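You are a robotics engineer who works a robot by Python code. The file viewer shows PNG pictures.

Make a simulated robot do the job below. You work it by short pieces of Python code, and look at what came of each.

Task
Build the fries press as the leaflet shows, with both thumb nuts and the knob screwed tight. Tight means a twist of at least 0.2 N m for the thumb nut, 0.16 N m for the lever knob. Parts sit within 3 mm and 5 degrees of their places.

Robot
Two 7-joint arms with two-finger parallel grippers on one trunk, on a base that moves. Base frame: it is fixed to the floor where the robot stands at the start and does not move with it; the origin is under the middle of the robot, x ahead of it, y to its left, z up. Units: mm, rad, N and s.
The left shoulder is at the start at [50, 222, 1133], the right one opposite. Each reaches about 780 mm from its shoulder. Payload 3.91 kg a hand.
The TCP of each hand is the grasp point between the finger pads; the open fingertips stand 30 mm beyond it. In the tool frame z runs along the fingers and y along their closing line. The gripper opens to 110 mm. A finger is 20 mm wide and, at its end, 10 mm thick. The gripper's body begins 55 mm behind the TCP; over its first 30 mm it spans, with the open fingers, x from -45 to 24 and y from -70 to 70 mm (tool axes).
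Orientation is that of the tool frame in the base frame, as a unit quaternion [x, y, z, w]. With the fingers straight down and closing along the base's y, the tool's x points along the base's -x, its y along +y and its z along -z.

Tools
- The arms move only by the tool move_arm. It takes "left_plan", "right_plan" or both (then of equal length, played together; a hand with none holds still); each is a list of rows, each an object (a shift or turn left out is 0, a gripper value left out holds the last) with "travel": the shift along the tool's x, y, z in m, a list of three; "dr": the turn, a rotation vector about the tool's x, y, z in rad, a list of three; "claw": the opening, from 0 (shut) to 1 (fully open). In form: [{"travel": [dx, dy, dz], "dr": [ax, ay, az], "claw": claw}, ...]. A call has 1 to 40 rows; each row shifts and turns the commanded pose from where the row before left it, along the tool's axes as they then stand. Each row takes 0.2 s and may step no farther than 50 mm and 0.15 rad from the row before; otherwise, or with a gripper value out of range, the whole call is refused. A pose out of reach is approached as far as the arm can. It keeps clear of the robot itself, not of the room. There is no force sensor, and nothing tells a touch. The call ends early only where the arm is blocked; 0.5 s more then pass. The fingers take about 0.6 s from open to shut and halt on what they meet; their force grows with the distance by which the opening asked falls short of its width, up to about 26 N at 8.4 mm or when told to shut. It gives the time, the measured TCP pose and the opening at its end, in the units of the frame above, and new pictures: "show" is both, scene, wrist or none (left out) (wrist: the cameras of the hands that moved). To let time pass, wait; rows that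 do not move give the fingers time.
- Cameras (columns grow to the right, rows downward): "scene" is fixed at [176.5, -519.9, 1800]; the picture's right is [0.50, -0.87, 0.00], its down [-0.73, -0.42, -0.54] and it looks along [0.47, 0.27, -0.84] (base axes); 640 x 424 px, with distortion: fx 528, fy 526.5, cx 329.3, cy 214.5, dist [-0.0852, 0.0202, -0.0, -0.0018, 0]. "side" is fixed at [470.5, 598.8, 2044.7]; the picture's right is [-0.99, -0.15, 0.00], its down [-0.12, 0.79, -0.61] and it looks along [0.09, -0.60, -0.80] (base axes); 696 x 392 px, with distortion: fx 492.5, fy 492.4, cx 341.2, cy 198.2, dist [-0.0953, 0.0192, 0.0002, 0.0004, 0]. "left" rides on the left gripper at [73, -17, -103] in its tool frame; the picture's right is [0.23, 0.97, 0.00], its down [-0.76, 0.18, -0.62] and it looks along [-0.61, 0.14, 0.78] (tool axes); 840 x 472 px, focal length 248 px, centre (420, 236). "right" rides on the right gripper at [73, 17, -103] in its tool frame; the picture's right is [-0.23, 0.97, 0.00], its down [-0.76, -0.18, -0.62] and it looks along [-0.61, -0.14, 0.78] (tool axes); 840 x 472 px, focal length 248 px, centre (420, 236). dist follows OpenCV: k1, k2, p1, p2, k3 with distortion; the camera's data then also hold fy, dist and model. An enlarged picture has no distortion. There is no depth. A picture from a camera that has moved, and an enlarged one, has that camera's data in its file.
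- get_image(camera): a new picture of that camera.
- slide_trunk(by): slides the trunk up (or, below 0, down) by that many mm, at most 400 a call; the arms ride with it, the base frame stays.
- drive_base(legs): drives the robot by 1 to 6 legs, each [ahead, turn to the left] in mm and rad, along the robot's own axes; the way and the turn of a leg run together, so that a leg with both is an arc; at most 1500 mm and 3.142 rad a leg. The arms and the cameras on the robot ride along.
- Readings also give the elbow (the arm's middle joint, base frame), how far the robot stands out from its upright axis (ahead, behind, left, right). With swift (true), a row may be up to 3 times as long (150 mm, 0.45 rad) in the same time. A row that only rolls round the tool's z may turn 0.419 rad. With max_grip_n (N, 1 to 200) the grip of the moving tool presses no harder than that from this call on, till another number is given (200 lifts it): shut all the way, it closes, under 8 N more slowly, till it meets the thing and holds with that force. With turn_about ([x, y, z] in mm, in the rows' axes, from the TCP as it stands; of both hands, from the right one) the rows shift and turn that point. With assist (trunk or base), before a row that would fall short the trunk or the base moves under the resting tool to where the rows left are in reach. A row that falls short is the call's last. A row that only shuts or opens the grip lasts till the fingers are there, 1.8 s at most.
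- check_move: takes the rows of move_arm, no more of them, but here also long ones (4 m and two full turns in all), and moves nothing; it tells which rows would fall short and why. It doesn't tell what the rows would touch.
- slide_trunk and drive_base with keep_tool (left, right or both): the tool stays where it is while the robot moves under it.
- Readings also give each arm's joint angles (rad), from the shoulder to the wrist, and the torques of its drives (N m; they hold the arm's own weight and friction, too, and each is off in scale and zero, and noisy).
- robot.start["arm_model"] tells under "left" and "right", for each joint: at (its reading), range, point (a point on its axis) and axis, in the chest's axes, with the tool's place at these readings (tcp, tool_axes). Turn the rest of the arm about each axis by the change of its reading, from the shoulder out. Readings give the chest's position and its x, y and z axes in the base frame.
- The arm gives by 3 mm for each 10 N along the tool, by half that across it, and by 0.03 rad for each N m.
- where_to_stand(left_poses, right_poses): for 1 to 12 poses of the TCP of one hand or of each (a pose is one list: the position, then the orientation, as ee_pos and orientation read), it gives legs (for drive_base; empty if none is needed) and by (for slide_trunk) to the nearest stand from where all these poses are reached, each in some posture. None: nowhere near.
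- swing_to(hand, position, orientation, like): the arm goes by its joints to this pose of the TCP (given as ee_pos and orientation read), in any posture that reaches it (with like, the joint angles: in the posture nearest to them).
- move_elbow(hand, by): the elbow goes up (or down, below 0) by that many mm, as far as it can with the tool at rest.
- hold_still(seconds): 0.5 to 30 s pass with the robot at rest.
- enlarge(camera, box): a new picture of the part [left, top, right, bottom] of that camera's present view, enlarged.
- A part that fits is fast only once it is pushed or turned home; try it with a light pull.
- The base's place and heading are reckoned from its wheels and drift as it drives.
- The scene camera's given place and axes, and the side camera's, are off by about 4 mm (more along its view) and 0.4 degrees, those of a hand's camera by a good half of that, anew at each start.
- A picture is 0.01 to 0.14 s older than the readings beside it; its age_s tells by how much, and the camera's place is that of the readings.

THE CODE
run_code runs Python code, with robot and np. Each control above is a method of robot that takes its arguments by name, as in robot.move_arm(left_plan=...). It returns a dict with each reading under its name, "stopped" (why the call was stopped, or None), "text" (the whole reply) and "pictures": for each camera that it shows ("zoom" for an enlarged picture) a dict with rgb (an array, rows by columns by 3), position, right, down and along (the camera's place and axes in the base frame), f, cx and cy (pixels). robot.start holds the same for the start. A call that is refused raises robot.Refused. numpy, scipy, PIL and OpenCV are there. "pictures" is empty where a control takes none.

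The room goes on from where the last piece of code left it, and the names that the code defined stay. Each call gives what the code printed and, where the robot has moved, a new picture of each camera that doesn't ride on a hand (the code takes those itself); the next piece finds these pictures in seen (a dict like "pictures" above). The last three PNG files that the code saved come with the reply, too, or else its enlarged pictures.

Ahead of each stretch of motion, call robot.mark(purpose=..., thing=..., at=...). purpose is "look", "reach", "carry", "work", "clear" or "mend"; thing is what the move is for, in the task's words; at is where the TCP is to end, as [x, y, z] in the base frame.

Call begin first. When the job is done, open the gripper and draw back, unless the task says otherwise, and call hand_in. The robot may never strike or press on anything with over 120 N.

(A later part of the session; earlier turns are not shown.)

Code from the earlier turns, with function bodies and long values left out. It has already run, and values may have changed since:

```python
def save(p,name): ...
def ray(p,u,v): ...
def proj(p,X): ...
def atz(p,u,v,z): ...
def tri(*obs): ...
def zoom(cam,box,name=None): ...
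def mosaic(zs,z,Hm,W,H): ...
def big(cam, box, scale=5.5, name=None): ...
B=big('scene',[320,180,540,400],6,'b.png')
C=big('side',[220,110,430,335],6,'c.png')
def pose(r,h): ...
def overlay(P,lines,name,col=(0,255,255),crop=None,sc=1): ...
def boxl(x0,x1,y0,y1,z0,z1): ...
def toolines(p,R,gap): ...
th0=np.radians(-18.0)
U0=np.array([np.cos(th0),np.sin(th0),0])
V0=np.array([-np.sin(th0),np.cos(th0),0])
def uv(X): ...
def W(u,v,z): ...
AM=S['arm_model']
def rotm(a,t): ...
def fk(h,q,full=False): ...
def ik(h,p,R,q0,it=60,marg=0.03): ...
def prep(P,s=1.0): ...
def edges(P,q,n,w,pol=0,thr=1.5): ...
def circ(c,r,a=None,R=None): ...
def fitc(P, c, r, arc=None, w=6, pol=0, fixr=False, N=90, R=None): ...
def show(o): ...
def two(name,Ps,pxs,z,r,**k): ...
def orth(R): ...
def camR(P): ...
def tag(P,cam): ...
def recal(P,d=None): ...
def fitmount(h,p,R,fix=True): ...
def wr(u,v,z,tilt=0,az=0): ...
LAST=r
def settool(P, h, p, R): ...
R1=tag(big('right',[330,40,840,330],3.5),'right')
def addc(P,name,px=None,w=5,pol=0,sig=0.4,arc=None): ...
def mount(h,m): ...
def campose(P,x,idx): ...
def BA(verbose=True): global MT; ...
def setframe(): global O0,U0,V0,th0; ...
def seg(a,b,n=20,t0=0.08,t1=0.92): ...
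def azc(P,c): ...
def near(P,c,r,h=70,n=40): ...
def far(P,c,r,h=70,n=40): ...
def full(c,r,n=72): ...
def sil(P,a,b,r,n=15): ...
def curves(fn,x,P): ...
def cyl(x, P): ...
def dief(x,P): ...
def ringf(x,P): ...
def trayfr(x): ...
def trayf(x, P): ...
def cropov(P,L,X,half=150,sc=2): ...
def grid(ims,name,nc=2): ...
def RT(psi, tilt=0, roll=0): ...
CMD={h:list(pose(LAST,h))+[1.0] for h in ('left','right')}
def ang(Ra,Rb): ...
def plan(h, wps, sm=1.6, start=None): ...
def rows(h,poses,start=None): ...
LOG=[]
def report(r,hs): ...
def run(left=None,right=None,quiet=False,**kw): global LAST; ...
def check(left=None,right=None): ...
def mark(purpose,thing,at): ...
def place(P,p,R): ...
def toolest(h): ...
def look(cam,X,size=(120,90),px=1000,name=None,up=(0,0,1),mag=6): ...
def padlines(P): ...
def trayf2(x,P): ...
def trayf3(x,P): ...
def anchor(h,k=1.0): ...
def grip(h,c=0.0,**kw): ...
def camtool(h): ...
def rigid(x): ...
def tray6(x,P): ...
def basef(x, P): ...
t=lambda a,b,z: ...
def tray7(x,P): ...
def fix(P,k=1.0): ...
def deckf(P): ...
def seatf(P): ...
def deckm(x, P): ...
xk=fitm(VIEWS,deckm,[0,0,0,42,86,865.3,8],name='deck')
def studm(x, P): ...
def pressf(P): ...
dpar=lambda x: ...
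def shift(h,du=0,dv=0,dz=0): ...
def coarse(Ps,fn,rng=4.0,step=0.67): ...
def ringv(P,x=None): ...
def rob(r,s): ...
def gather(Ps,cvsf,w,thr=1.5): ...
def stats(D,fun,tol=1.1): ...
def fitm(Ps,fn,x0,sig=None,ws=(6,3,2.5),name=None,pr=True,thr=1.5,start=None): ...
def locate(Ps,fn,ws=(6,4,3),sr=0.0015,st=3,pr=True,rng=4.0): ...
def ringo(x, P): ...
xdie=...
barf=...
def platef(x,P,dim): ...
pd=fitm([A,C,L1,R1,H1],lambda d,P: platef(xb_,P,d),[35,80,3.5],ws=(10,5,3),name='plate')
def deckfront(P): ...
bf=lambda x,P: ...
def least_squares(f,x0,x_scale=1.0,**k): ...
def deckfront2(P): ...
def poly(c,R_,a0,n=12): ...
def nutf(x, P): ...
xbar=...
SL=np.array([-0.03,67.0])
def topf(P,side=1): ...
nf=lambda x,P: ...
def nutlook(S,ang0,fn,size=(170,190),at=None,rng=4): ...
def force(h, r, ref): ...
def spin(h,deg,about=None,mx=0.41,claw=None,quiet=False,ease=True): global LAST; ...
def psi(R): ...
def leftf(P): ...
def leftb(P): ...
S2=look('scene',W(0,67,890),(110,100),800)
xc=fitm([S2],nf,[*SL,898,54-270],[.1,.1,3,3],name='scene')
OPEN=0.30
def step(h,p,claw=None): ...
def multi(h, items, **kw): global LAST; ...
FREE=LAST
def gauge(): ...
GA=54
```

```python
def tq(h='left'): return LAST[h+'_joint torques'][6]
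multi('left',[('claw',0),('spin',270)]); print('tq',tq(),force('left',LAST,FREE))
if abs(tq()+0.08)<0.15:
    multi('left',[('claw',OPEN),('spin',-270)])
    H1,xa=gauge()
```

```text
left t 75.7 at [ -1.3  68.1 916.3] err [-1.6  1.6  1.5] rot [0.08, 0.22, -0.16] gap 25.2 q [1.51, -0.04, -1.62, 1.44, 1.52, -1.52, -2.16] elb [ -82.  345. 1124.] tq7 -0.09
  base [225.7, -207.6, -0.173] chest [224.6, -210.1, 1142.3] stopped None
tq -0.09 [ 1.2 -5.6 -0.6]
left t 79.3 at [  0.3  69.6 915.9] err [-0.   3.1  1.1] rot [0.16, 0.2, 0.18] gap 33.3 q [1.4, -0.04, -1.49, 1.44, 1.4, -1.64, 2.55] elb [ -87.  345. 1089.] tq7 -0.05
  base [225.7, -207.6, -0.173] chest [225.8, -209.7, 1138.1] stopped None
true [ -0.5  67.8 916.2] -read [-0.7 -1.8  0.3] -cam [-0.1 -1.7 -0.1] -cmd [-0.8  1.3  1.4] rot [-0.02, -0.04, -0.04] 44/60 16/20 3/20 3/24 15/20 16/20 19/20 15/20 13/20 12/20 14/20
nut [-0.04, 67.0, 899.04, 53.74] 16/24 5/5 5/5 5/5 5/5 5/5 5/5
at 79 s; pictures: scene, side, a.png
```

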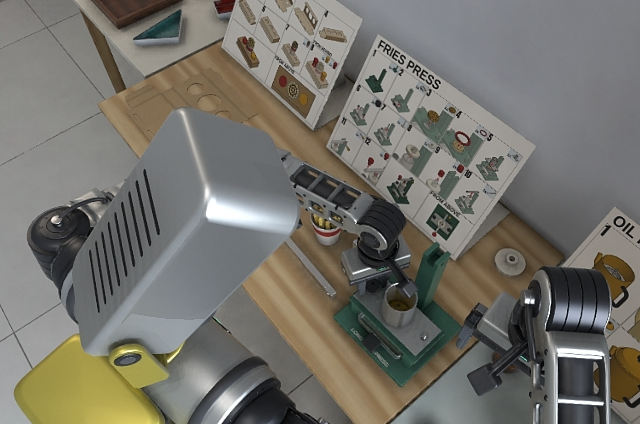

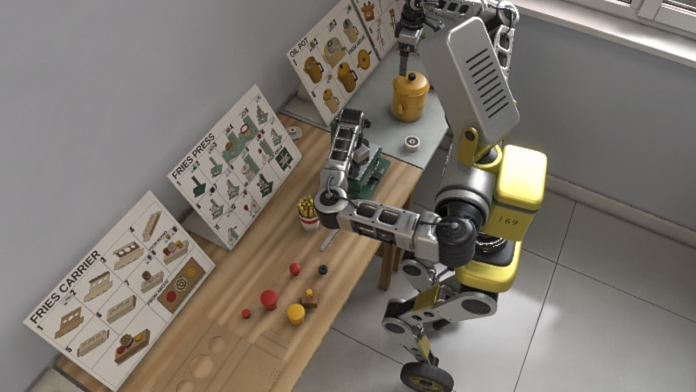

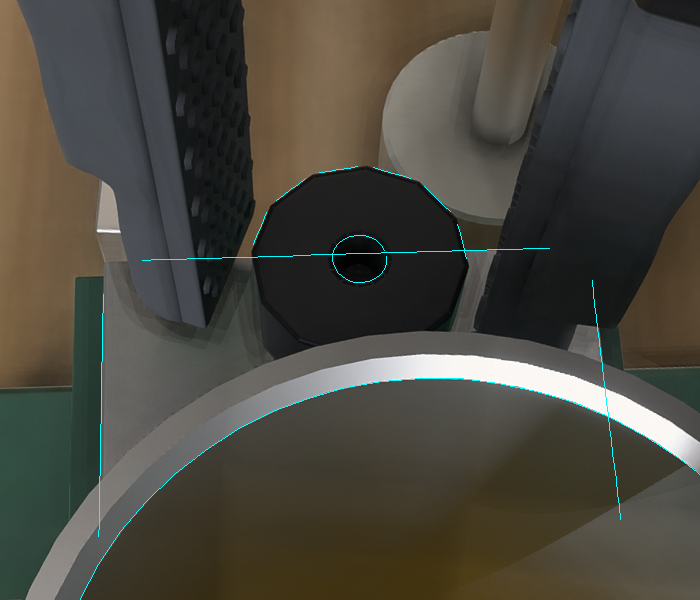

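```python
multi('left',[('to',shift('left',0.3,-0.5,-1.0)),('claw',0),('spin',270)]); print('tq',tq(),force('left',LAST,FREE))
if abs(tq()+0.08)<0.15:
    multi('left',[('claw',OPEN),('spin',-270)])
    H1,xa=gauge()
```

```text
left t 82.8 at [ -1.5  67.3 913. ] err [-2.1  1.3 -0.8] rot [-0.18, 0.18, 0.06] gap 25.1 q [1.48, -0.04, -1.6, 1.44, 1.48, -1.54, -2.16] elb [ -83.  348. 1117.] tq7 -0.02
  base [225.7, -207.6, -0.173] chest [224.2, -210.0, 1143.8] stopped None
tq -0.02 [-1.3 -3.5  0.5]
left t 86.3 at [  0.   69.7 913.4] err [-0.6  3.7 -0.4] rot [0.05, 0.15, 0.44] gap 33.4 q [1.3, -0.06, -1.39, 1.44, 1.28, -1.72, 2.53] elb [ -89.  341. 1067.] tq7 -0.03
  base [225.7, -207.6, -0.173] chest [223.7, -210.3, 1141.8] stopped None
true [ -0.3  67.2 914.8] -read [-0.3 -2.5  1.4] -cam [-0.6 -1.1  0.2] -cmd [-0.9  1.2  1. ] rot [-0.04, -0.03, -0.04] 44/60 16/20 2/20 5/24 20/20 17/20 17/20 19/20 16/20 13/20 17/20
nut [-0.1, 67.0, 898.37, 53.77] 15/24 5/5 5/5 5/5 5/5 5/5 5/5
at 86 s; pictures: scene, side, a.png
```

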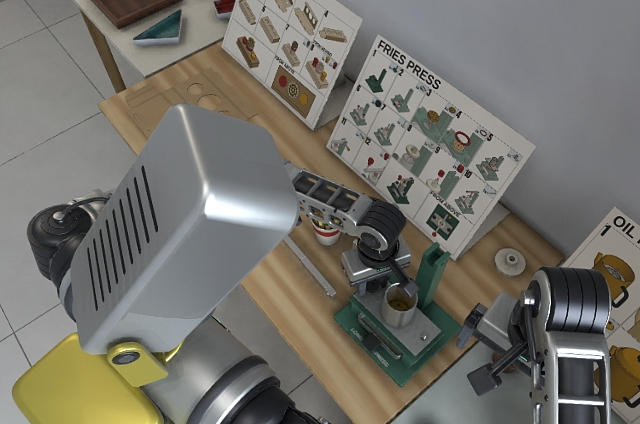

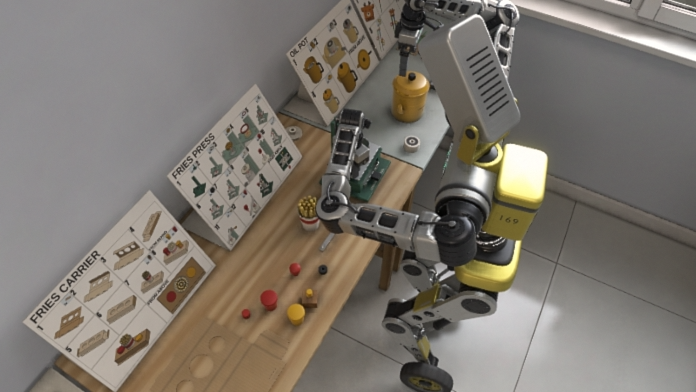

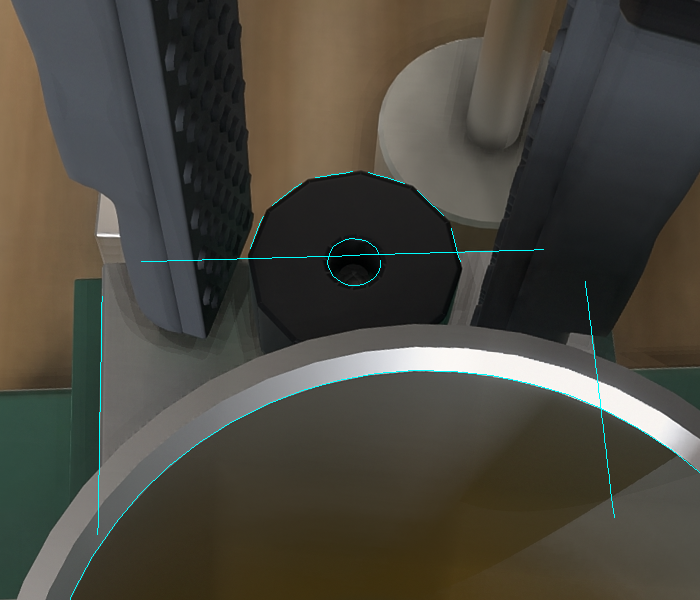

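```python
multi('left',[('to',shift('left',0.2,0,-0.6)),('claw',0),('spin',270)]); print('tq',tq(),force('left',LAST,FREE))
if abs(tq()+0.08)<0.15:
    multi('left',[('claw',OPEN),('spin',-270)])
    H1,xa=gauge()
```

```text
left t 89.8 at [ -0.5  68.6 912.9] err [-1.3  2.6 -0.3] rot [-0.18, 0.18, -0.31] gap 25.5 q [1.47, -0.04, -1.59, 1.44, 1.48, -1.54, -2.16] elb [ -81.  344. 1114.] tq7 -0.08
  base [225.7, -207.6, -0.173] chest [223.2, -209.5, 1143.9] stopped None
tq -0.08 [-4.9 -0.6  1.7]
left t 93.3 at [ -0.4  68.2 911.3] err [-1.2  2.2 -1.9] rot [-0.2, 0.16, 0.18] gap 33.4 q [1.31, -0.06, -1.41, 1.44, 1.29, -1.7, 2.53] elb [ -85.  340. 1073.] tq7 -0.04
  base [225.7, -207.6, -0.173] chest [223.7, -209.6, 1143.7] stopped None
true [  0.1  66.3 913.8] -read [ 0.5 -1.9  2.5] -cam [-0.9 -2.5 -1.1] -cmd [-0.7  0.3  0.6] rot [0.0, -0.06, -0.04] 44/60 14/20 1/20 4/24 16/20 15/20 18/20 13/20 12/20 11/20 15/20
nut [-0.09, 67.0, 897.38, 53.84] 14/24 5/5 5/5 5/5 5/5 5/5 5/5
at 93 s; pictures: scene, side, a.png
```

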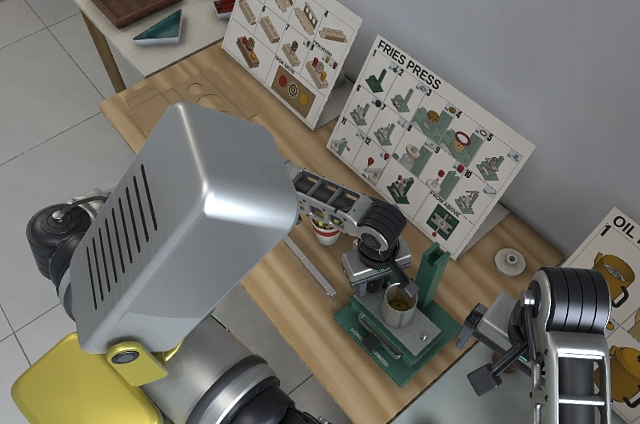

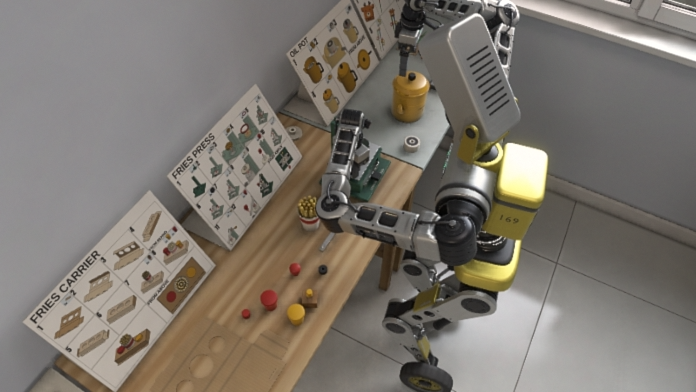

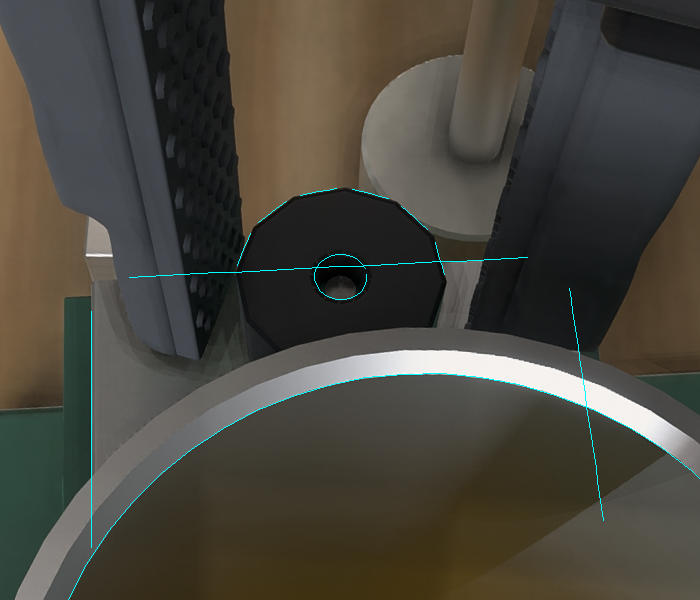

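```python
multi('left',[('claw',0),('spin',70)]); tot=70
while abs(tq()+0.07)<0.14 and tot<=250:
    multi('left',[('spin',23)]); tot+=23
print(tot,tq(),force('left',LAST,FREE))
```

```text
left t 94.8 at [ -0.4  68.1 911.7] err [-1.2  2.1 -1.5] rot [0.02, 0.11, -0.27] gap 25.3 q [1.36, -0.05, -1.47, 1.43, 1.35, -1.65, 1.31] elb [ -90.  346. 1086.] tq7 -0.08
  base [225.7, -207.6, -0.173] chest [223.9, -209.6, 1145.4] stopped None
left t 95.4 at [ -0.4  68.  911.6] err [-1.2  2.  -1.6] rot [0.04, 0.11, -0.2] gap 25.3 q [1.38, -0.05, -1.49, 1.43, 1.37, -1.64, 0.91] elb [ -87.  344. 1087.] tq7 -0.17
  base [225.7, -207.6, -0.173] chest [223.8, -209.8, 1145.4] stopped None
left t 96.0 at [ -0.5  67.9 911.5] err [-1.3  1.9 -1.7] rot [0.16, 0.04, -0.35] gap 25.3 q [1.41, -0.05, -1.52, 1.44, 1.4, -1.61, 0.52] elb [ -83.  344. 1099.] tq7 -0.14
  base [225.8, -207.6, -0.173] chest [224.0, -210.1, 1144.7] stopped None
left t 96.5 at [ -0.6  67.8 911.5] err [-1.4  1.8 -1.7] rot [0.08, -0.08, -0.25] gap 25.3 q [1.42, -0.05, -1.53, 1.44, 1.41, -1.6, 0.12] elb [ -83.  346. 1099.] tq7 -0.06
  base [225.7, -207.6, -0.173] chest [223.8, -210.2, 1144.7] stopped None
left t 97.2 at [ -0.7  67.9 911.4] err [-1.5  1.9 -1.8] rot [0.07, -0.09, -0.29] gap 25.3 q [1.42, -0.05, -1.54, 1.44, 1.42, -1.59, -0.28] elb [ -85.  342. 1101.] tq7 -0.1
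  base [225.7, -207.6, -0.173] chest [223.9, -210.1, 1144.7] stopped None
left t 97.8 at [ -0.7  67.9 911.4] err [-1.5  1.9 -1.8] rot [0.15, -0.06, -0.36] gap 25.3 q [1.46, -0.04, -1.56, 1.44, 1.46, -1.57, -0.68] elb [ -80.  345. 1107.] tq7 -0.12
  base [225.7, -207.6, -0.173] chest [224.3, -210.2, 1138.3] stopped None
left t 98.4 at [ -0.8  68.  911.3] err [-1.6  2.  -1.9] rot [0.05, -0.22, -0.2] gap 25.3 q [1.46, -0.04, -1.56, 1.44, 1.46, -1.57, -1.08] elb [ -80.  345. 1107.] tq7 -0.05
  base [225.7, -207.6, -0.173] chest [224.2, -209.9, 1138.3] stopped None
left t 99.0 at [ -0.8  68.  911.2] err [-1.6  2.  -2. ] rot [-0.11, -0.12, -0.29] gap 25.3 q [1.47, -0.04, -1.57, 1.44, 1.46, -1.57, -1.48] elb [ -78.  346. 1107.] tq7 -0.13
  base [225.8, -207.6, -0.173] chest [224.6, -210.1, 1138.3] stopped None
left t 99.6 at [ -0.8  68.1 911.2] err [-1.6  2.1 -2. ] rot [-0.04, -0.22, -0.11] gap 25.3 q [1.49, -0.04, -1.58, 1.44, 1.49, -1.55, -1.87] elb [ -83.  346. 1109.] tq7 -0.05
  base [225.7, -207.6, -0.173] chest [224.6, -209.8, 1136.3] stopped None
254 -0.05 [ 0.9 -4.1  0.7]
at 100 s; pictures: scene, side
```

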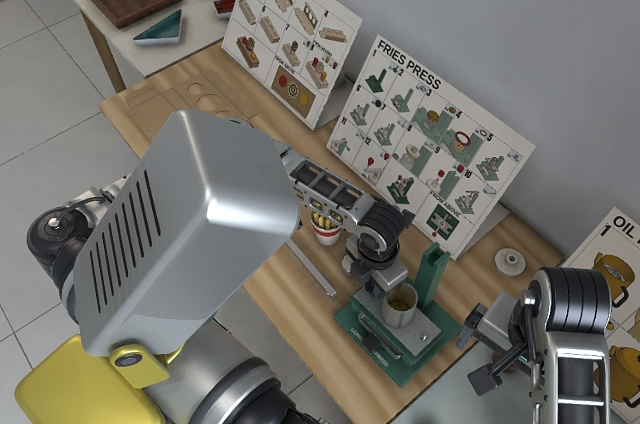

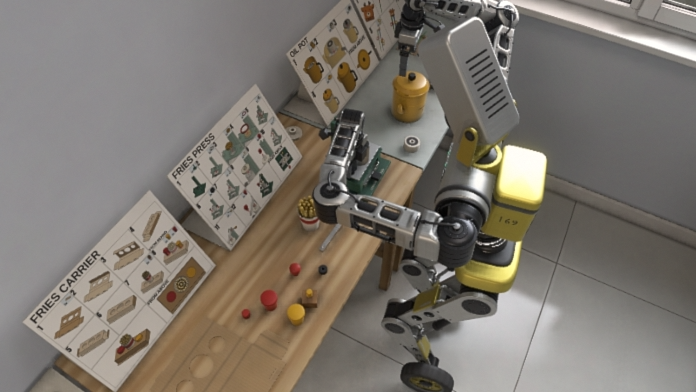

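```python
multi('left',[('claw',OPEN),('spin',-210),('claw',0),('spin',70)]); tot=70; z0=LAST['left_ee_pos'][2]
while abs(tq()+0.08)<0.14 and tot<=200:
    multi('left',[('spin',23)]); tot+=23
print(tot,tq(),force('left',LAST,FREE))
```

```text
left t 104.0 at [ -0.3  67.8 911.5] err [-1.1  1.8 -1.7] rot [-0.1, 0.06, -0.19] gap 25.3 q [1.41, -0.05, -1.51, 1.44, 1.4, -1.62, 0.56] elb [ -84.  345. 1092.] tq7 -0.04
  base [225.7, -207.6, -0.173] chest [224.6, -209.5, 1138.7] stopped None
left t 104.5 at [ -0.4  67.8 911.4] err [-1.2  1.8 -1.8] rot [-0.08, 0.08, 0.27] gap 25.3 q [1.43, -0.04, -1.53, 1.44, 1.43, -1.6, 0.16] elb [ -83.  340. 1099.] tq7 -0.18
  base [225.7, -207.6, -0.173] chest [225.0, -209.4, 1138.9] stopped None
left t 105.1 at [ -0.6  67.7 911.4] err [-1.4  1.7 -1.8] rot [-0.07, 0.09, 0.35] gap 25.3 q [1.44, -0.04, -1.54, 1.44, 1.43, -1.59, -0.24] elb [ -82.  344. 1100.] tq7 -0.19
  base [225.7, -207.6, -0.173] chest [225.1, -209.4, 1138.8] stopped None
left t 105.8 at [ -0.7  67.8 911.4] err [-1.5  1.8 -1.8] rot [-0.05, 0.1, 0.15] gap 25.3 q [1.44, -0.04, -1.54, 1.44, 1.44, -1.59, -0.64] elb [ -83.  348. 1106.] tq7 -0.25
  base [225.8, -207.6, -0.173] chest [225.2, -209.4, 1138.8] stopped None
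139 -0.25 [-2.2 -1.5 -0. ]
at 106 s; pictures: scene, side
```

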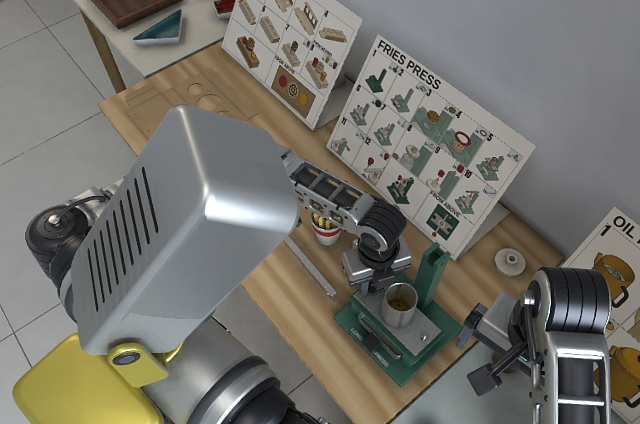

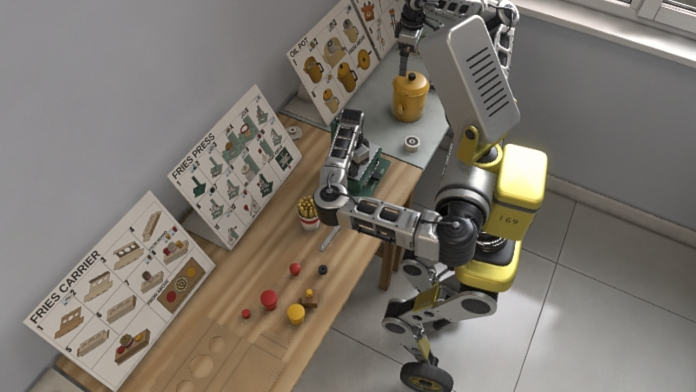

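```python
def nutangle(h='left',name='a.png'):
    p,R=pose(LAST,h); H=look(h,p+R@np.array([0,0,18]),(70,60),800); p,R=H['tool']; best=None
    for a0 in (0,10,20):
        x=fitm([H],nf,[*uv(p+R@np.array([0,0.2,17])),psi(R)+15+a0],[2,2,2,20],pr=False,ws=(10,5,3))
        D=gather([H],lambda P: nf(x,P),3); sc=sum(((np.abs(((proj(H,cv)-e)*n).sum(1))<1.0)&ok).sum() for cv,e,n,ok,P in D)
        if best is None or sc>best[0]: best=(sc,x)
    x=best[1]; print('nut vs pads (0 = flats square): %.1f deg'%((x[3]-psi(R))%30-15),'score',best[0],'in tool',R.T@(W(*x[:3])-p))
    overlay(H,nf(x,H),name); return x
nutangle(); print(psi(CMD['left'][1]))
print([r['left_joint torques'][6] for r,c in LOG[-16:]])
```

```text
nut vs pads (0 = flats square): -1.0 deg score 50 in tool [-0.8  0.3 18.2]
-114.10000000000001
[-0.03, -0.08, -0.04, -0.08, -0.17, -0.14, -0.06, -0.1, -0.12, -0.05, -0.13, -0.05, -0.04, -0.18, -0.19, -0.25]
at 106 s; pictures: a.png
```

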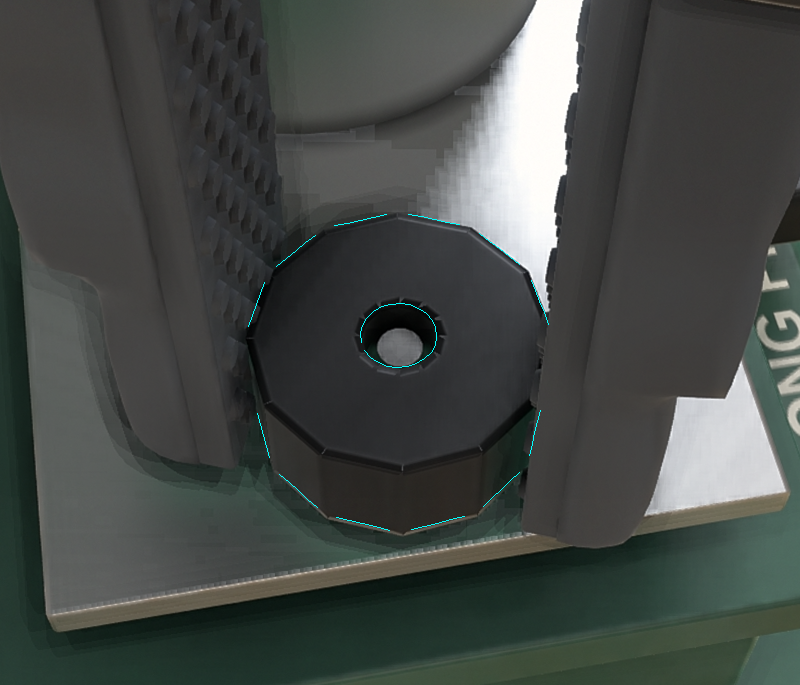

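```python
for k in range(4):
    multi('left',[('spin',20)])
    x=nutangle()
    if tq()<-0.42 or abs((x[3]-psi(CMD['left'][1]))%30-15)>5: break
print(psi(CMD['left'][1]))
```

```text
left t 106.5 at [ -0.3  67.3 913.4] err [-1.1  1.3  0.2] rot [-0.17, 0.19, 0.34] gap 25.3 q [1.46, -0.04, -1.56, 1.44, 1.47, -1.57, -0.98] elb [ -83.  345. 1108.] tq7 -0.25
  base [225.7, -207.6, -0.173] chest [223.8, -209.1, 1138.4] stopped None
nut vs pads (0 = flats square): -0.6 deg score 58 in tool [-0.1  0.1 17.2]
left t 107.2 at [ -0.1  67.4 913.4] err [-0.9  1.4  0.2] rot [-0.13, 0.22, 0.66] gap 25.3 q [1.46, -0.04, -1.57, 1.44, 1.47, -1.57, -1.33] elb [ -83.  345. 1108.] tq7 -0.27
  base [225.7, -207.6, -0.173] chest [223.8, -209.1, 1138.4] stopped None
nut vs pads (0 = flats square): 0.1 deg score 63 in tool [-0.3  0.1 17.2]
left t 107.9 at [  0.1  67.5 913.4] err [-0.7  1.5  0.2] rot [0.05, 0.46, 0.35] gap 25.4 q [1.47, -0.04, -1.57, 1.43, 1.47, -1.57, -1.68] elb [ -83.  345. 1108.] tq7 -0.27
  base [225.7, -207.6, -0.173] chest [223.8, -209.1, 1138.4] stopped None
nut vs pads (0 = flats square): 1.7 deg score 63 in tool [-0.4  0.1 17. ]
left t 108.5 at [  0.6  68.3 913.8] err [-0.2  2.3  0.6] rot [-0.11, 0.03, 0.74] gap 25.4 q [1.48, -0.04, -1.59, 1.44, 1.49, -1.54, -2.02] elb [ -80.  348. 1110.] tq7 -0.33
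  base [225.7, -207.6, -0.173] chest [224.7, -210.4, 1138.4] stopped None
nut vs pads (0 = flats square): 3.2 deg score 63 in tool [-0.8  0.1 17.2]
165.9
at 109 s; pictures: scene, side, a.png
```

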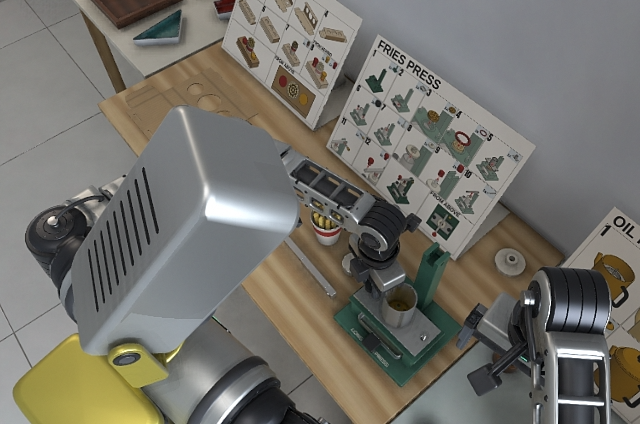

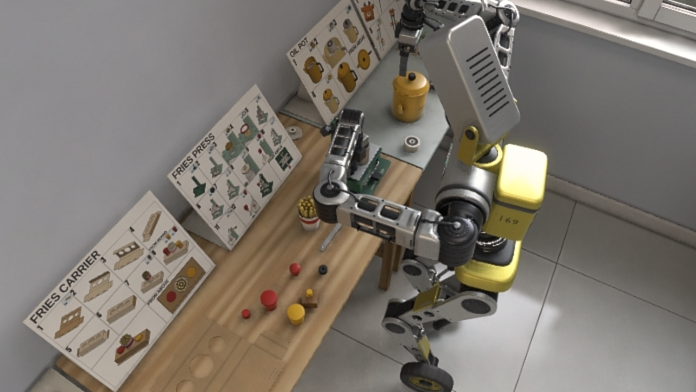

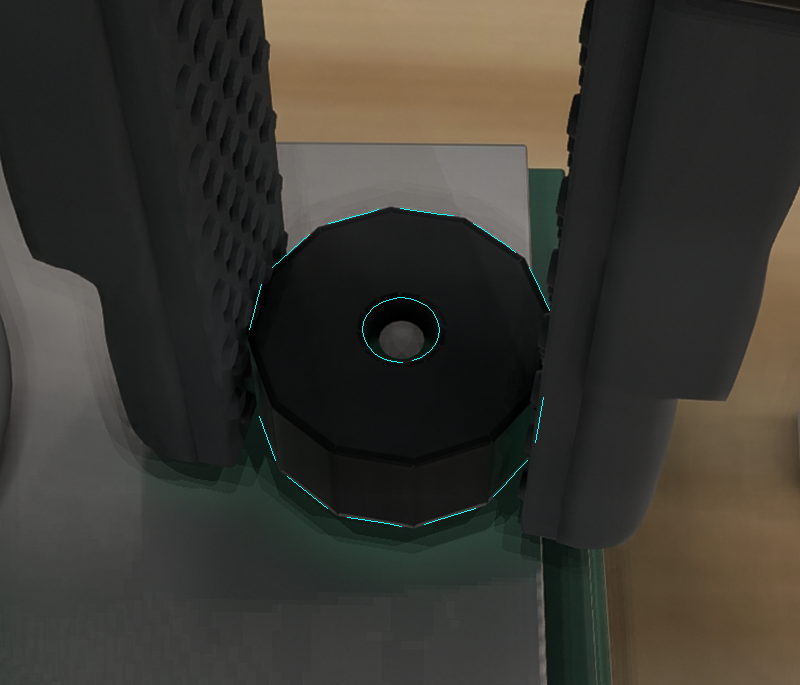

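```python
multi('left',[('claw',OPEN),('spin',-94),('claw',0),('spin',40)]); x=nutangle()
for k in range(2):
    if tq()<-0.43 or abs((x[3]-psi(CMD['left'][1]))%30-15)>7: break
    multi('left',[('spin',23)]); x=nutangle()
print(psi(CMD['left'][1]))
ts=[]
for k in range(3):
    r=robot.hold_still(seconds=0.5); ts.append(r['left_joint torques'][6])
print(ts)
```

```text
left t 111.6 at [  0.3  69.1 912.8] err [-0.5  3.1 -0.4] rot [-0.02, 0.11, 0.44] gap 25.4 q [1.47, -0.04, -1.56, 1.44, 1.48, -1.57, -1.09] elb [ -82.  346. 1106.] tq7 -0.2
  base [225.8, -207.6, -0.173] chest [224.9, -210.2, 1133.4] stopped None
nut vs pads (0 = flats square): -0.6 deg score 27 in tool [ 1.2 -0.3 14.1]
left t 112.4 at [  0.3  68.8 913.2] err [-0.5  2.8  0. ] rot [-0.12, -0.23, 0.14] gap 26.0 q [1.48, -0.04, -1.58, 1.44, 1.48, -1.55, -1.49] elb [ -84.  349. 1112.] tq7 -0.27
  base [225.8, -207.6, -0.173] chest [225.0, -210.1, 1139.2] stopped None
nut vs pads (0 = flats square): -13.5 deg score 57 in tool [-1.3  0.1 17.4]
-163.1
[-0.12, -0.07, -0.13]
at 114 s; pictures: scene, side, a.png
```

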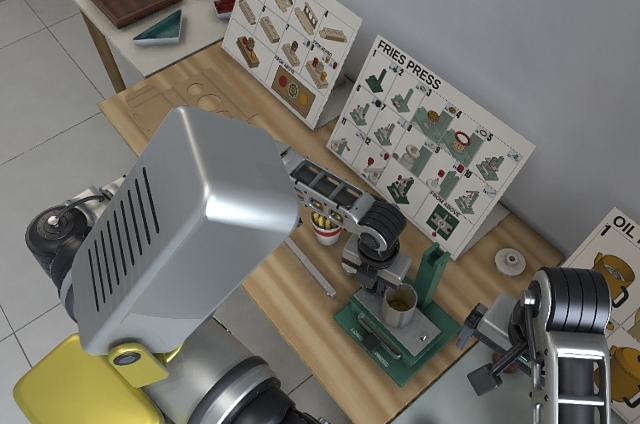

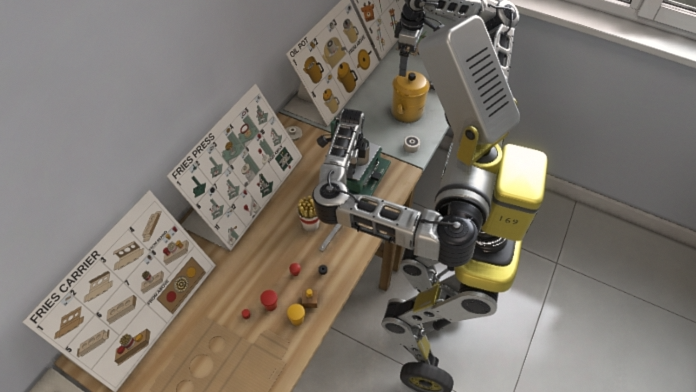

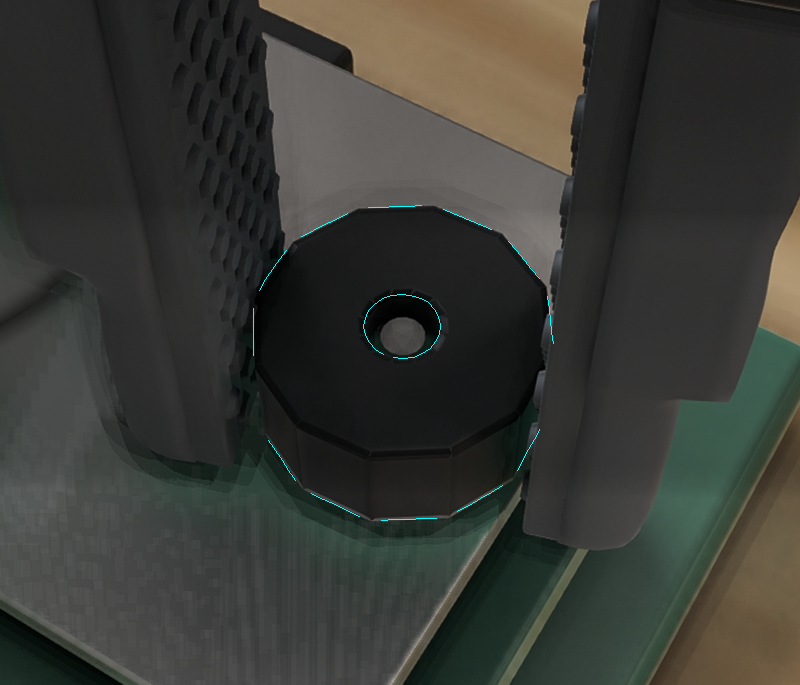

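```python
def lidf(x,P): # u,v,boss top z,boss r,disc top z,disc r,disc bottom z
    c=lambda z: W(x[0],x[1],z)
    return [full(c(x[2]),6.65,30),full(c(x[2]),x[3],40),full(c(x[4]),x[5],70),near(P,c(x[6]),x[5],65,30)]
xl_=fitm([B,C,R1],lidf,[291,-68,820,13,809,33,798.3],ws=(6,4,2.5),name='lid')
grid([cropov(P,curves(lidf,xl_,P),W(291,-68,810),130,2) for P in (B,C,R1)],'a.png',3)
E1=look('scene',W(200,-200,950),(520,520),1200); save(E1,'b.png')
E2=look('side',W(200,-150,950),(600,500),1200); save(E2,'c.png')
```

```text
lid [291.01, -67.95, 819.95, 12.02, 806.94, 32.54, 798.27] 30/30 40/40 70/70 24/30 30/30 39/40 52/70 15/30 30/30 40/40 70/70 22/30
at 114 s; pictures: a.png, b.png, c.png
```

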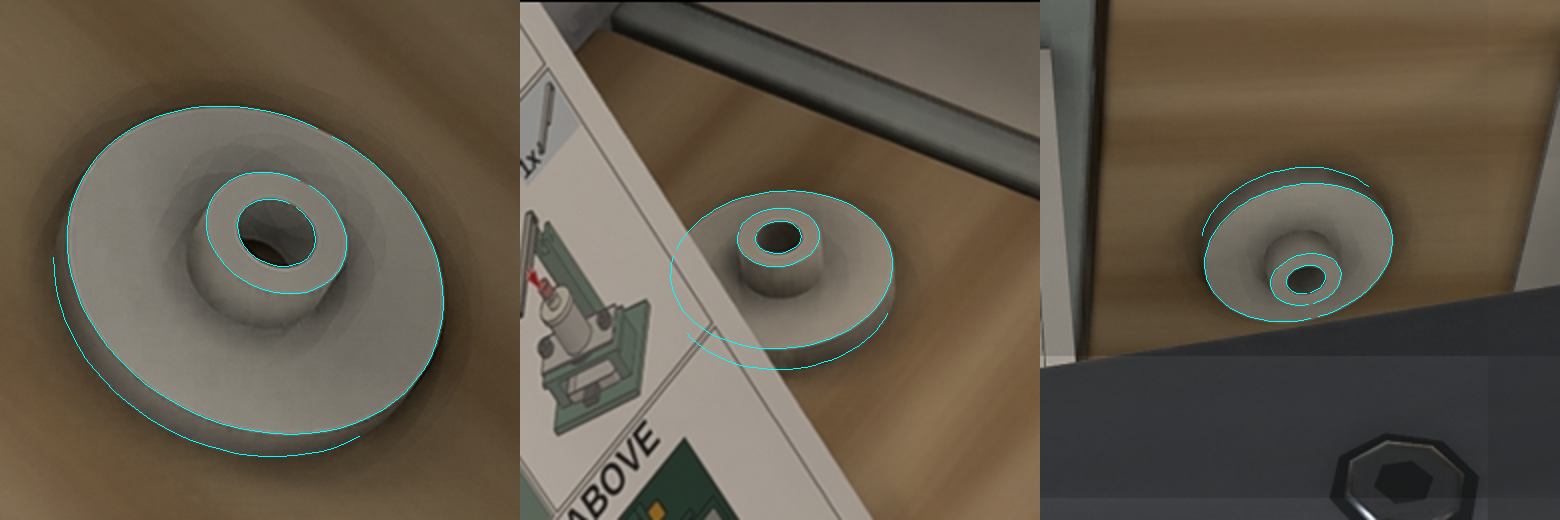

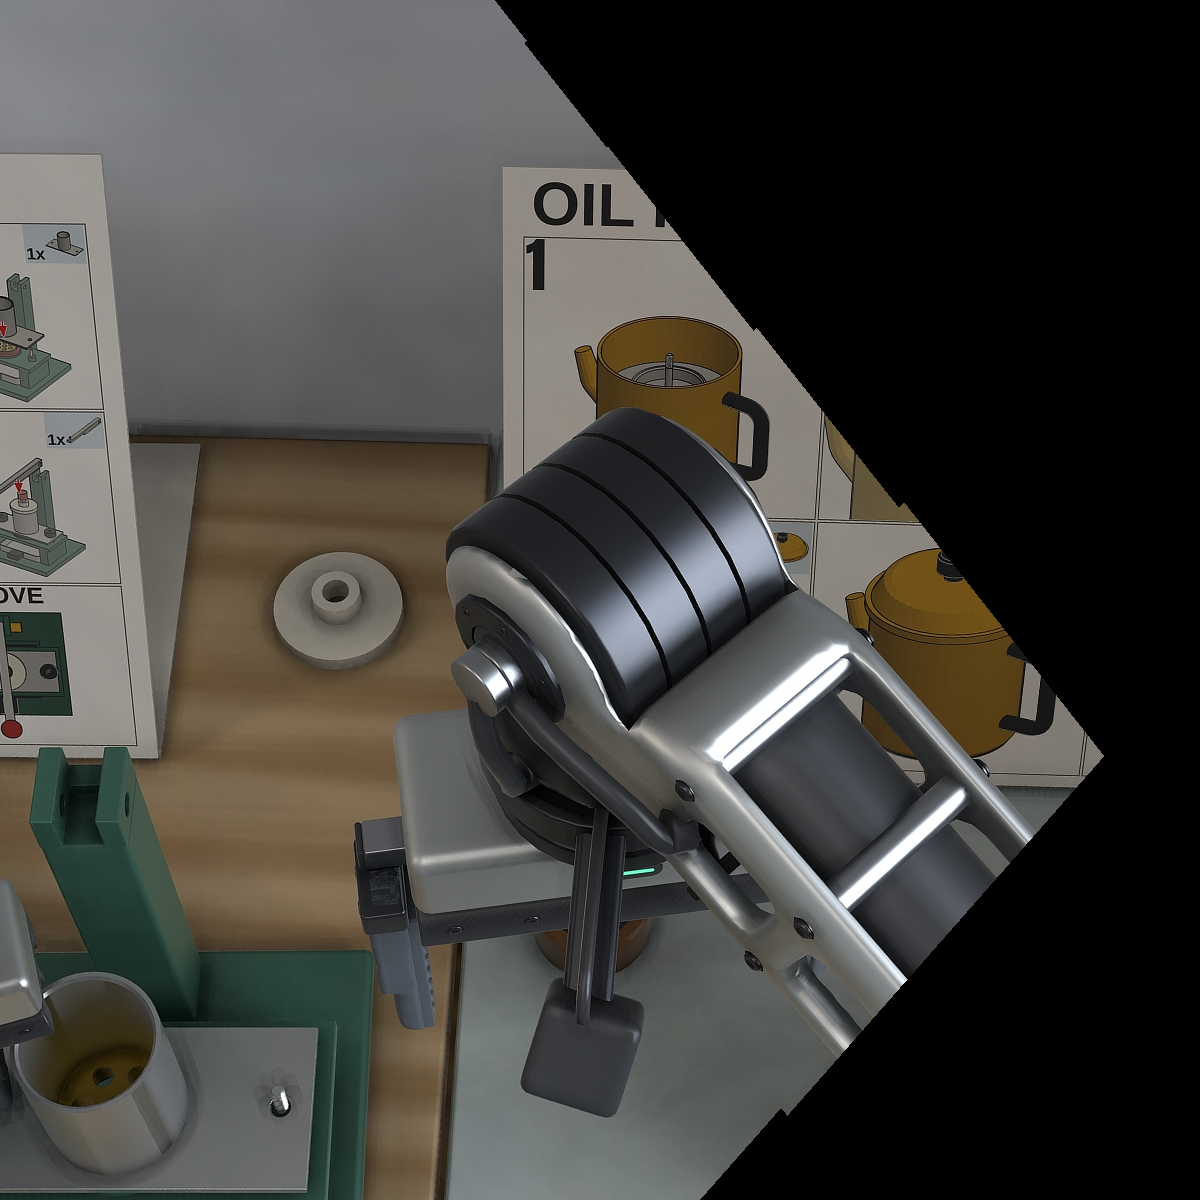

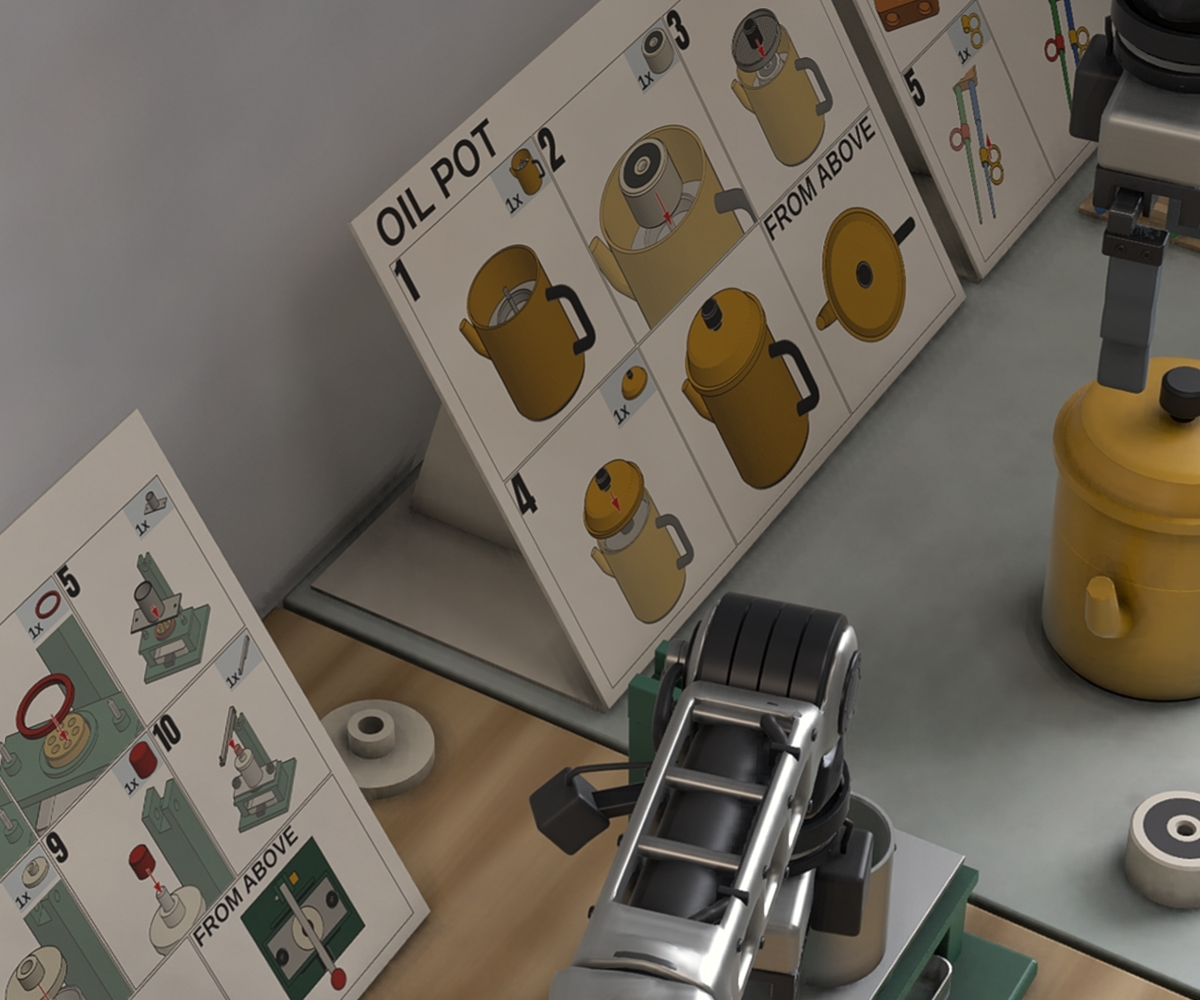

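```python
for n,o in {'fries top':((E1,101,154),(E2,137,409)),'fries bot':((E1,160,758),(E2,430,912)),'oil top':((E1,503,167),(E2,351,222)),'oil bot':((B,1189,836),(E2,607,706))}.items():
    X,res=tri(*o); print(n,uv(X),res)
print('foot',uv(atz(E1,200,445,799)))
print(LAST['text'] if 0 else '', r['right_joint angles'], uv(r['right_ee_pos']), uv(r['right_elbow']), r['chest position'])
LAST=r
CMD['right'][:2]=pose(r,'right')
def chest(r=None):
    r=r or LAST; return np.array(r['chest position']),np.array(r['chest axes']).T
def simik(h,poses,q0=None):
    c,Rc=chest(); q=np.array(LAST[h+'_joint angles'] if q0 is None else q0); out=[]
    for p,R,_ in poses:
        q,e,a=ik(h,Rc.T@(p-c),Rc.T@R,q); pts=fk(h,q,True)[2]@Rc.T+c; out.append((q,e,a,pts))
    return out
for tilt,az in ((20,0),(25,0),(30,0),(25,-10)):
    Rl_=RT(az,tilt); tg=W(291,-68,812)-Rl_[:,2]*26
    pl_=plan('right',[(W(150,-105,1050),RT(az,tilt*0.7),0.4,44),(tg+[0,0,50],Rl_,None,40),(tg,None,None,20)])
    o=simik('right',pl_)[-1]; print(tilt,az,o[0].round(2).tolist(),round(o[1],1),'sh',uv(o[3][1]).round(),'elb',uv(o[3][3]).round(),'wr',uv(o[3][5]).round(),np.linalg.norm(o[3][5]-o[3][1]).round())
    check(right=pl_)
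```

```text
fries top [ 355.3   12.5 1063.6] [0.3 0.3]
fries bot [205.8  14.6 801.7] [0.2 0.2]
oil top [ 346.6 -159.8 1063.6] [0.2 0.2]
oil bot [ 197.6 -153.8  804.1] [0.3 0.3]
foot [398.3  11.9 799. ]
 [-0.028, 1.925, 0.585, 1.979, -0.998, 1.894, -2.525] [ -54.  -201.1 1163.9] [-263.1 -371.3 1251.7] [225.0, -210.1, 1139.1]
20 0 [-1.12, 2.53, 0.52, 1.47, -1.35, 0.54, -2.31] 95.1 sh [-320. -102. 1139.] elb [ -69. -234. 1232.] wr [ 136. -119. 1064.] 462.0
16 rows: right hand would fall short: row 11, 12, 13, 14, 15 (row 11: joint 1, 2 at its end (1 is at the shoulder); short by 23.0 mm and 0.017 rad; another posture of the arm reaches the last pose; with assist the robot looks for a place from which the rows are in reach)
25 0 [-1.1, 2.51, 0.5, 1.52, -1.52, 0.48, -2.15] 95.9 sh [-320. -102. 1139.] elb [ -73. -238. 1235.] wr [ 124. -121. 1060.] 451.0
16 rows: right hand would fall short: row 11, 12, 13, 14, 15 (row 11: joint 1, 2 at its end (1 is at the shoulder); short by 10.0 mm and 0.0 rad; another posture of the arm reaches the last pose; with assist the robot looks for a place from which the rows are in reach)
30 0 [-1.07, 2.49, 0.47, 1.59, -1.74, 0.43, -1.94] 99.9 sh [-320. -102. 1139.] elb [ -78. -244. 1240.] wr [ 111. -124. 1057.] 439.0
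16 rows: right hand would fall short: row 12, 13, 14, 15, 16 (row 12: joint 1, 2 at its end (1 is at the shoulder); short by 38.0 mm and 0.035 rad; another posture of the arm reaches the last pose; with assist the robot looks for a place from which the rows are in reach)
25 -10 [-0.98, 2.51, 0.42, 1.63, -1.59, 0.5, -1.89] 125.3 sh [-320. -102. 1139.] elb [ -86. -243. 1260.] wr [ 105. -124. 1080.] 430.0
16 rows: right hand would fall short: row 11, 12, 13, 14, 15 (row 11: joint 1, 2 at its end (1 is at the shoulder); short by 20.0 mm and 0.017 rad; another posture of the arm reaches the last pose; with assist the robot looks for a place from which the rows are in reach)
at 114 s; pictures: scene, side
```

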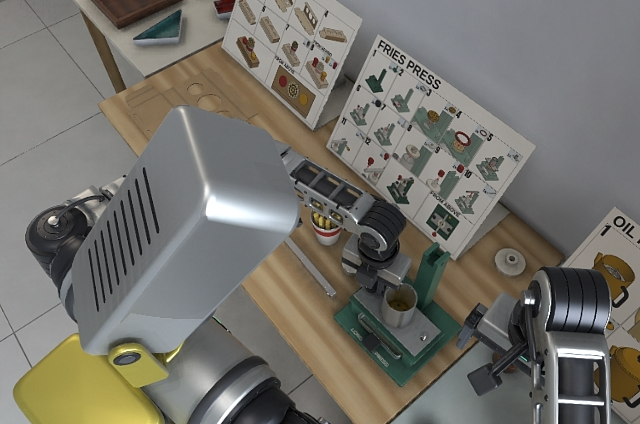

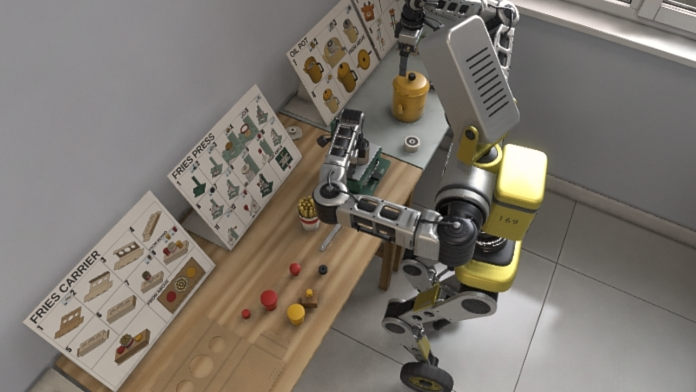

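```python
print('robot at',uv([225.7,-207.6,0]),'heading',np.degrees(-0.173-th0))
print('leg',[uv(atz(C,*q,0)).round() for q in [(955,1067),(998,1088),(1020,1055)]])
def chest_at(hd,z):
    a=th0+np.radians(hd); return np.array([224.6,-209.6,z]),rotm([0,0,1],a)
def sweep(h,p,R,c,Rc,flip=-1):
    # all postures for one pose over the elbow's swivel, in the branch j2<90 deg
    m=AM[h]; rg=np.array(m['range']); out=[]; pc=Rc.T@(p-c); Rr_=Rc.T@R
    rs=np.random.RandomState(0)
    for j3 in np.linspace(-2.4,-0.6,7):
        for j2 in (0.0,0.9):
            for j7 in (-1.5,1.5):
                q,e,a=ik(h,pc,Rr_,[1.4,j2,j3,1.5,1.5,-1.5,j7],it=40)
                if e<0.5 and a<0.005 and q[1]<1.5 and q[5]<0: out.append((q,(fk(h,q,True)[2]@Rc.T+c)))
    return out
def best(h,p,R,c,Rc,zmin=1040):
    b=None
    for q,pts in sweep(h,p,R,c,Rc):
        mg=min(q[1]+0.40,1.5-q[1],2.0-abs(q[5]),2.51-q[3],q[3]-0.25,2.97-q[0],(pts[3][2]-zmin)/200+0.1)
        if b is None or mg>b[0]: b=(mg,q,pts)
    return b
TG={'nut1':(W(-62,372,833),RT(55)),'nutR':(W(0,-67,915),RT(20)),'plunger':(W(38,151,915),RT(20)),'top':(W(0,0,1075),RT(20)),'lid':(W(291,-68,838),RT(0)),'lid12':(W(285,-68,838),RT(0,12)),'pin0':(W(-73,470,872),RT(70)),'pin20':(W(-73,462,872),RT(75,20))}
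for hd in (16,20,24,28):
    for z_ in (1139,1185):
        c,Rc=chest_at(hd,z_); s=f'{hd} {z_}: '
        for k,(p,R) in TG.items():
            b=best('right',p,R,c,Rc); s+=f'{k} '+('--' if b is None else f'{b[0]:.2f}')+' | '
        print(s)
```

```text
robot at [-398.6  114.6    0. ] heading 7.472123841227122
leg [array([-105.,  -48.,    0.]), array([-141.,  -47.,   -0.]), array([-145.,  -80.,    0.])]
16 1139: nut1 0.12 | nutR 0.27 | plunger 0.76 | top 0.42 | lid -- | lid12 0.57 | pin0 -- | pin20 -- | 
16 1185: nut1 0.09 | nutR 0.31 | plunger 0.79 | top 0.36 | lid -- | lid12 0.50 | pin0 -- | pin20 -- | 
20 1139: nut1 0.21 | nutR 0.19 | plunger 0.69 | top 0.36 | lid 0.24 | lid12 0.61 | pin0 -- | pin20 0.10 | 
20 1185: nut1 0.19 | nutR 0.25 | plunger 0.72 | top 0.30 | lid -- | lid12 0.64 | pin0 -- | pin20 0.09 | 
24 1139: nut1 0.30 | nutR 0.06 | plunger 0.62 | top 0.30 | lid 0.43 | lid12 0.65 | pin0 -- | pin20 0.20 | 
24 1185: nut1 0.28 | nutR 0.21 | plunger 0.65 | top 0.24 | lid 0.28 | lid12 0.69 | pin0 -- | pin20 0.18 | 
28 1139: nut1 0.38 | nutR -- | plunger 0.55 | top 0.21 | lid 0.57 | lid12 0.53 | pin0 -- | pin20 0.29 | 
28 1185: nut1 0.37 | nutR 0.15 | plunger 0.58 | top 0.18 | lid 0.45 | lid12 0.58 | pin0 -- | pin20 0.28 |
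at 114 s; pictures: none, as the robot has not moved
```

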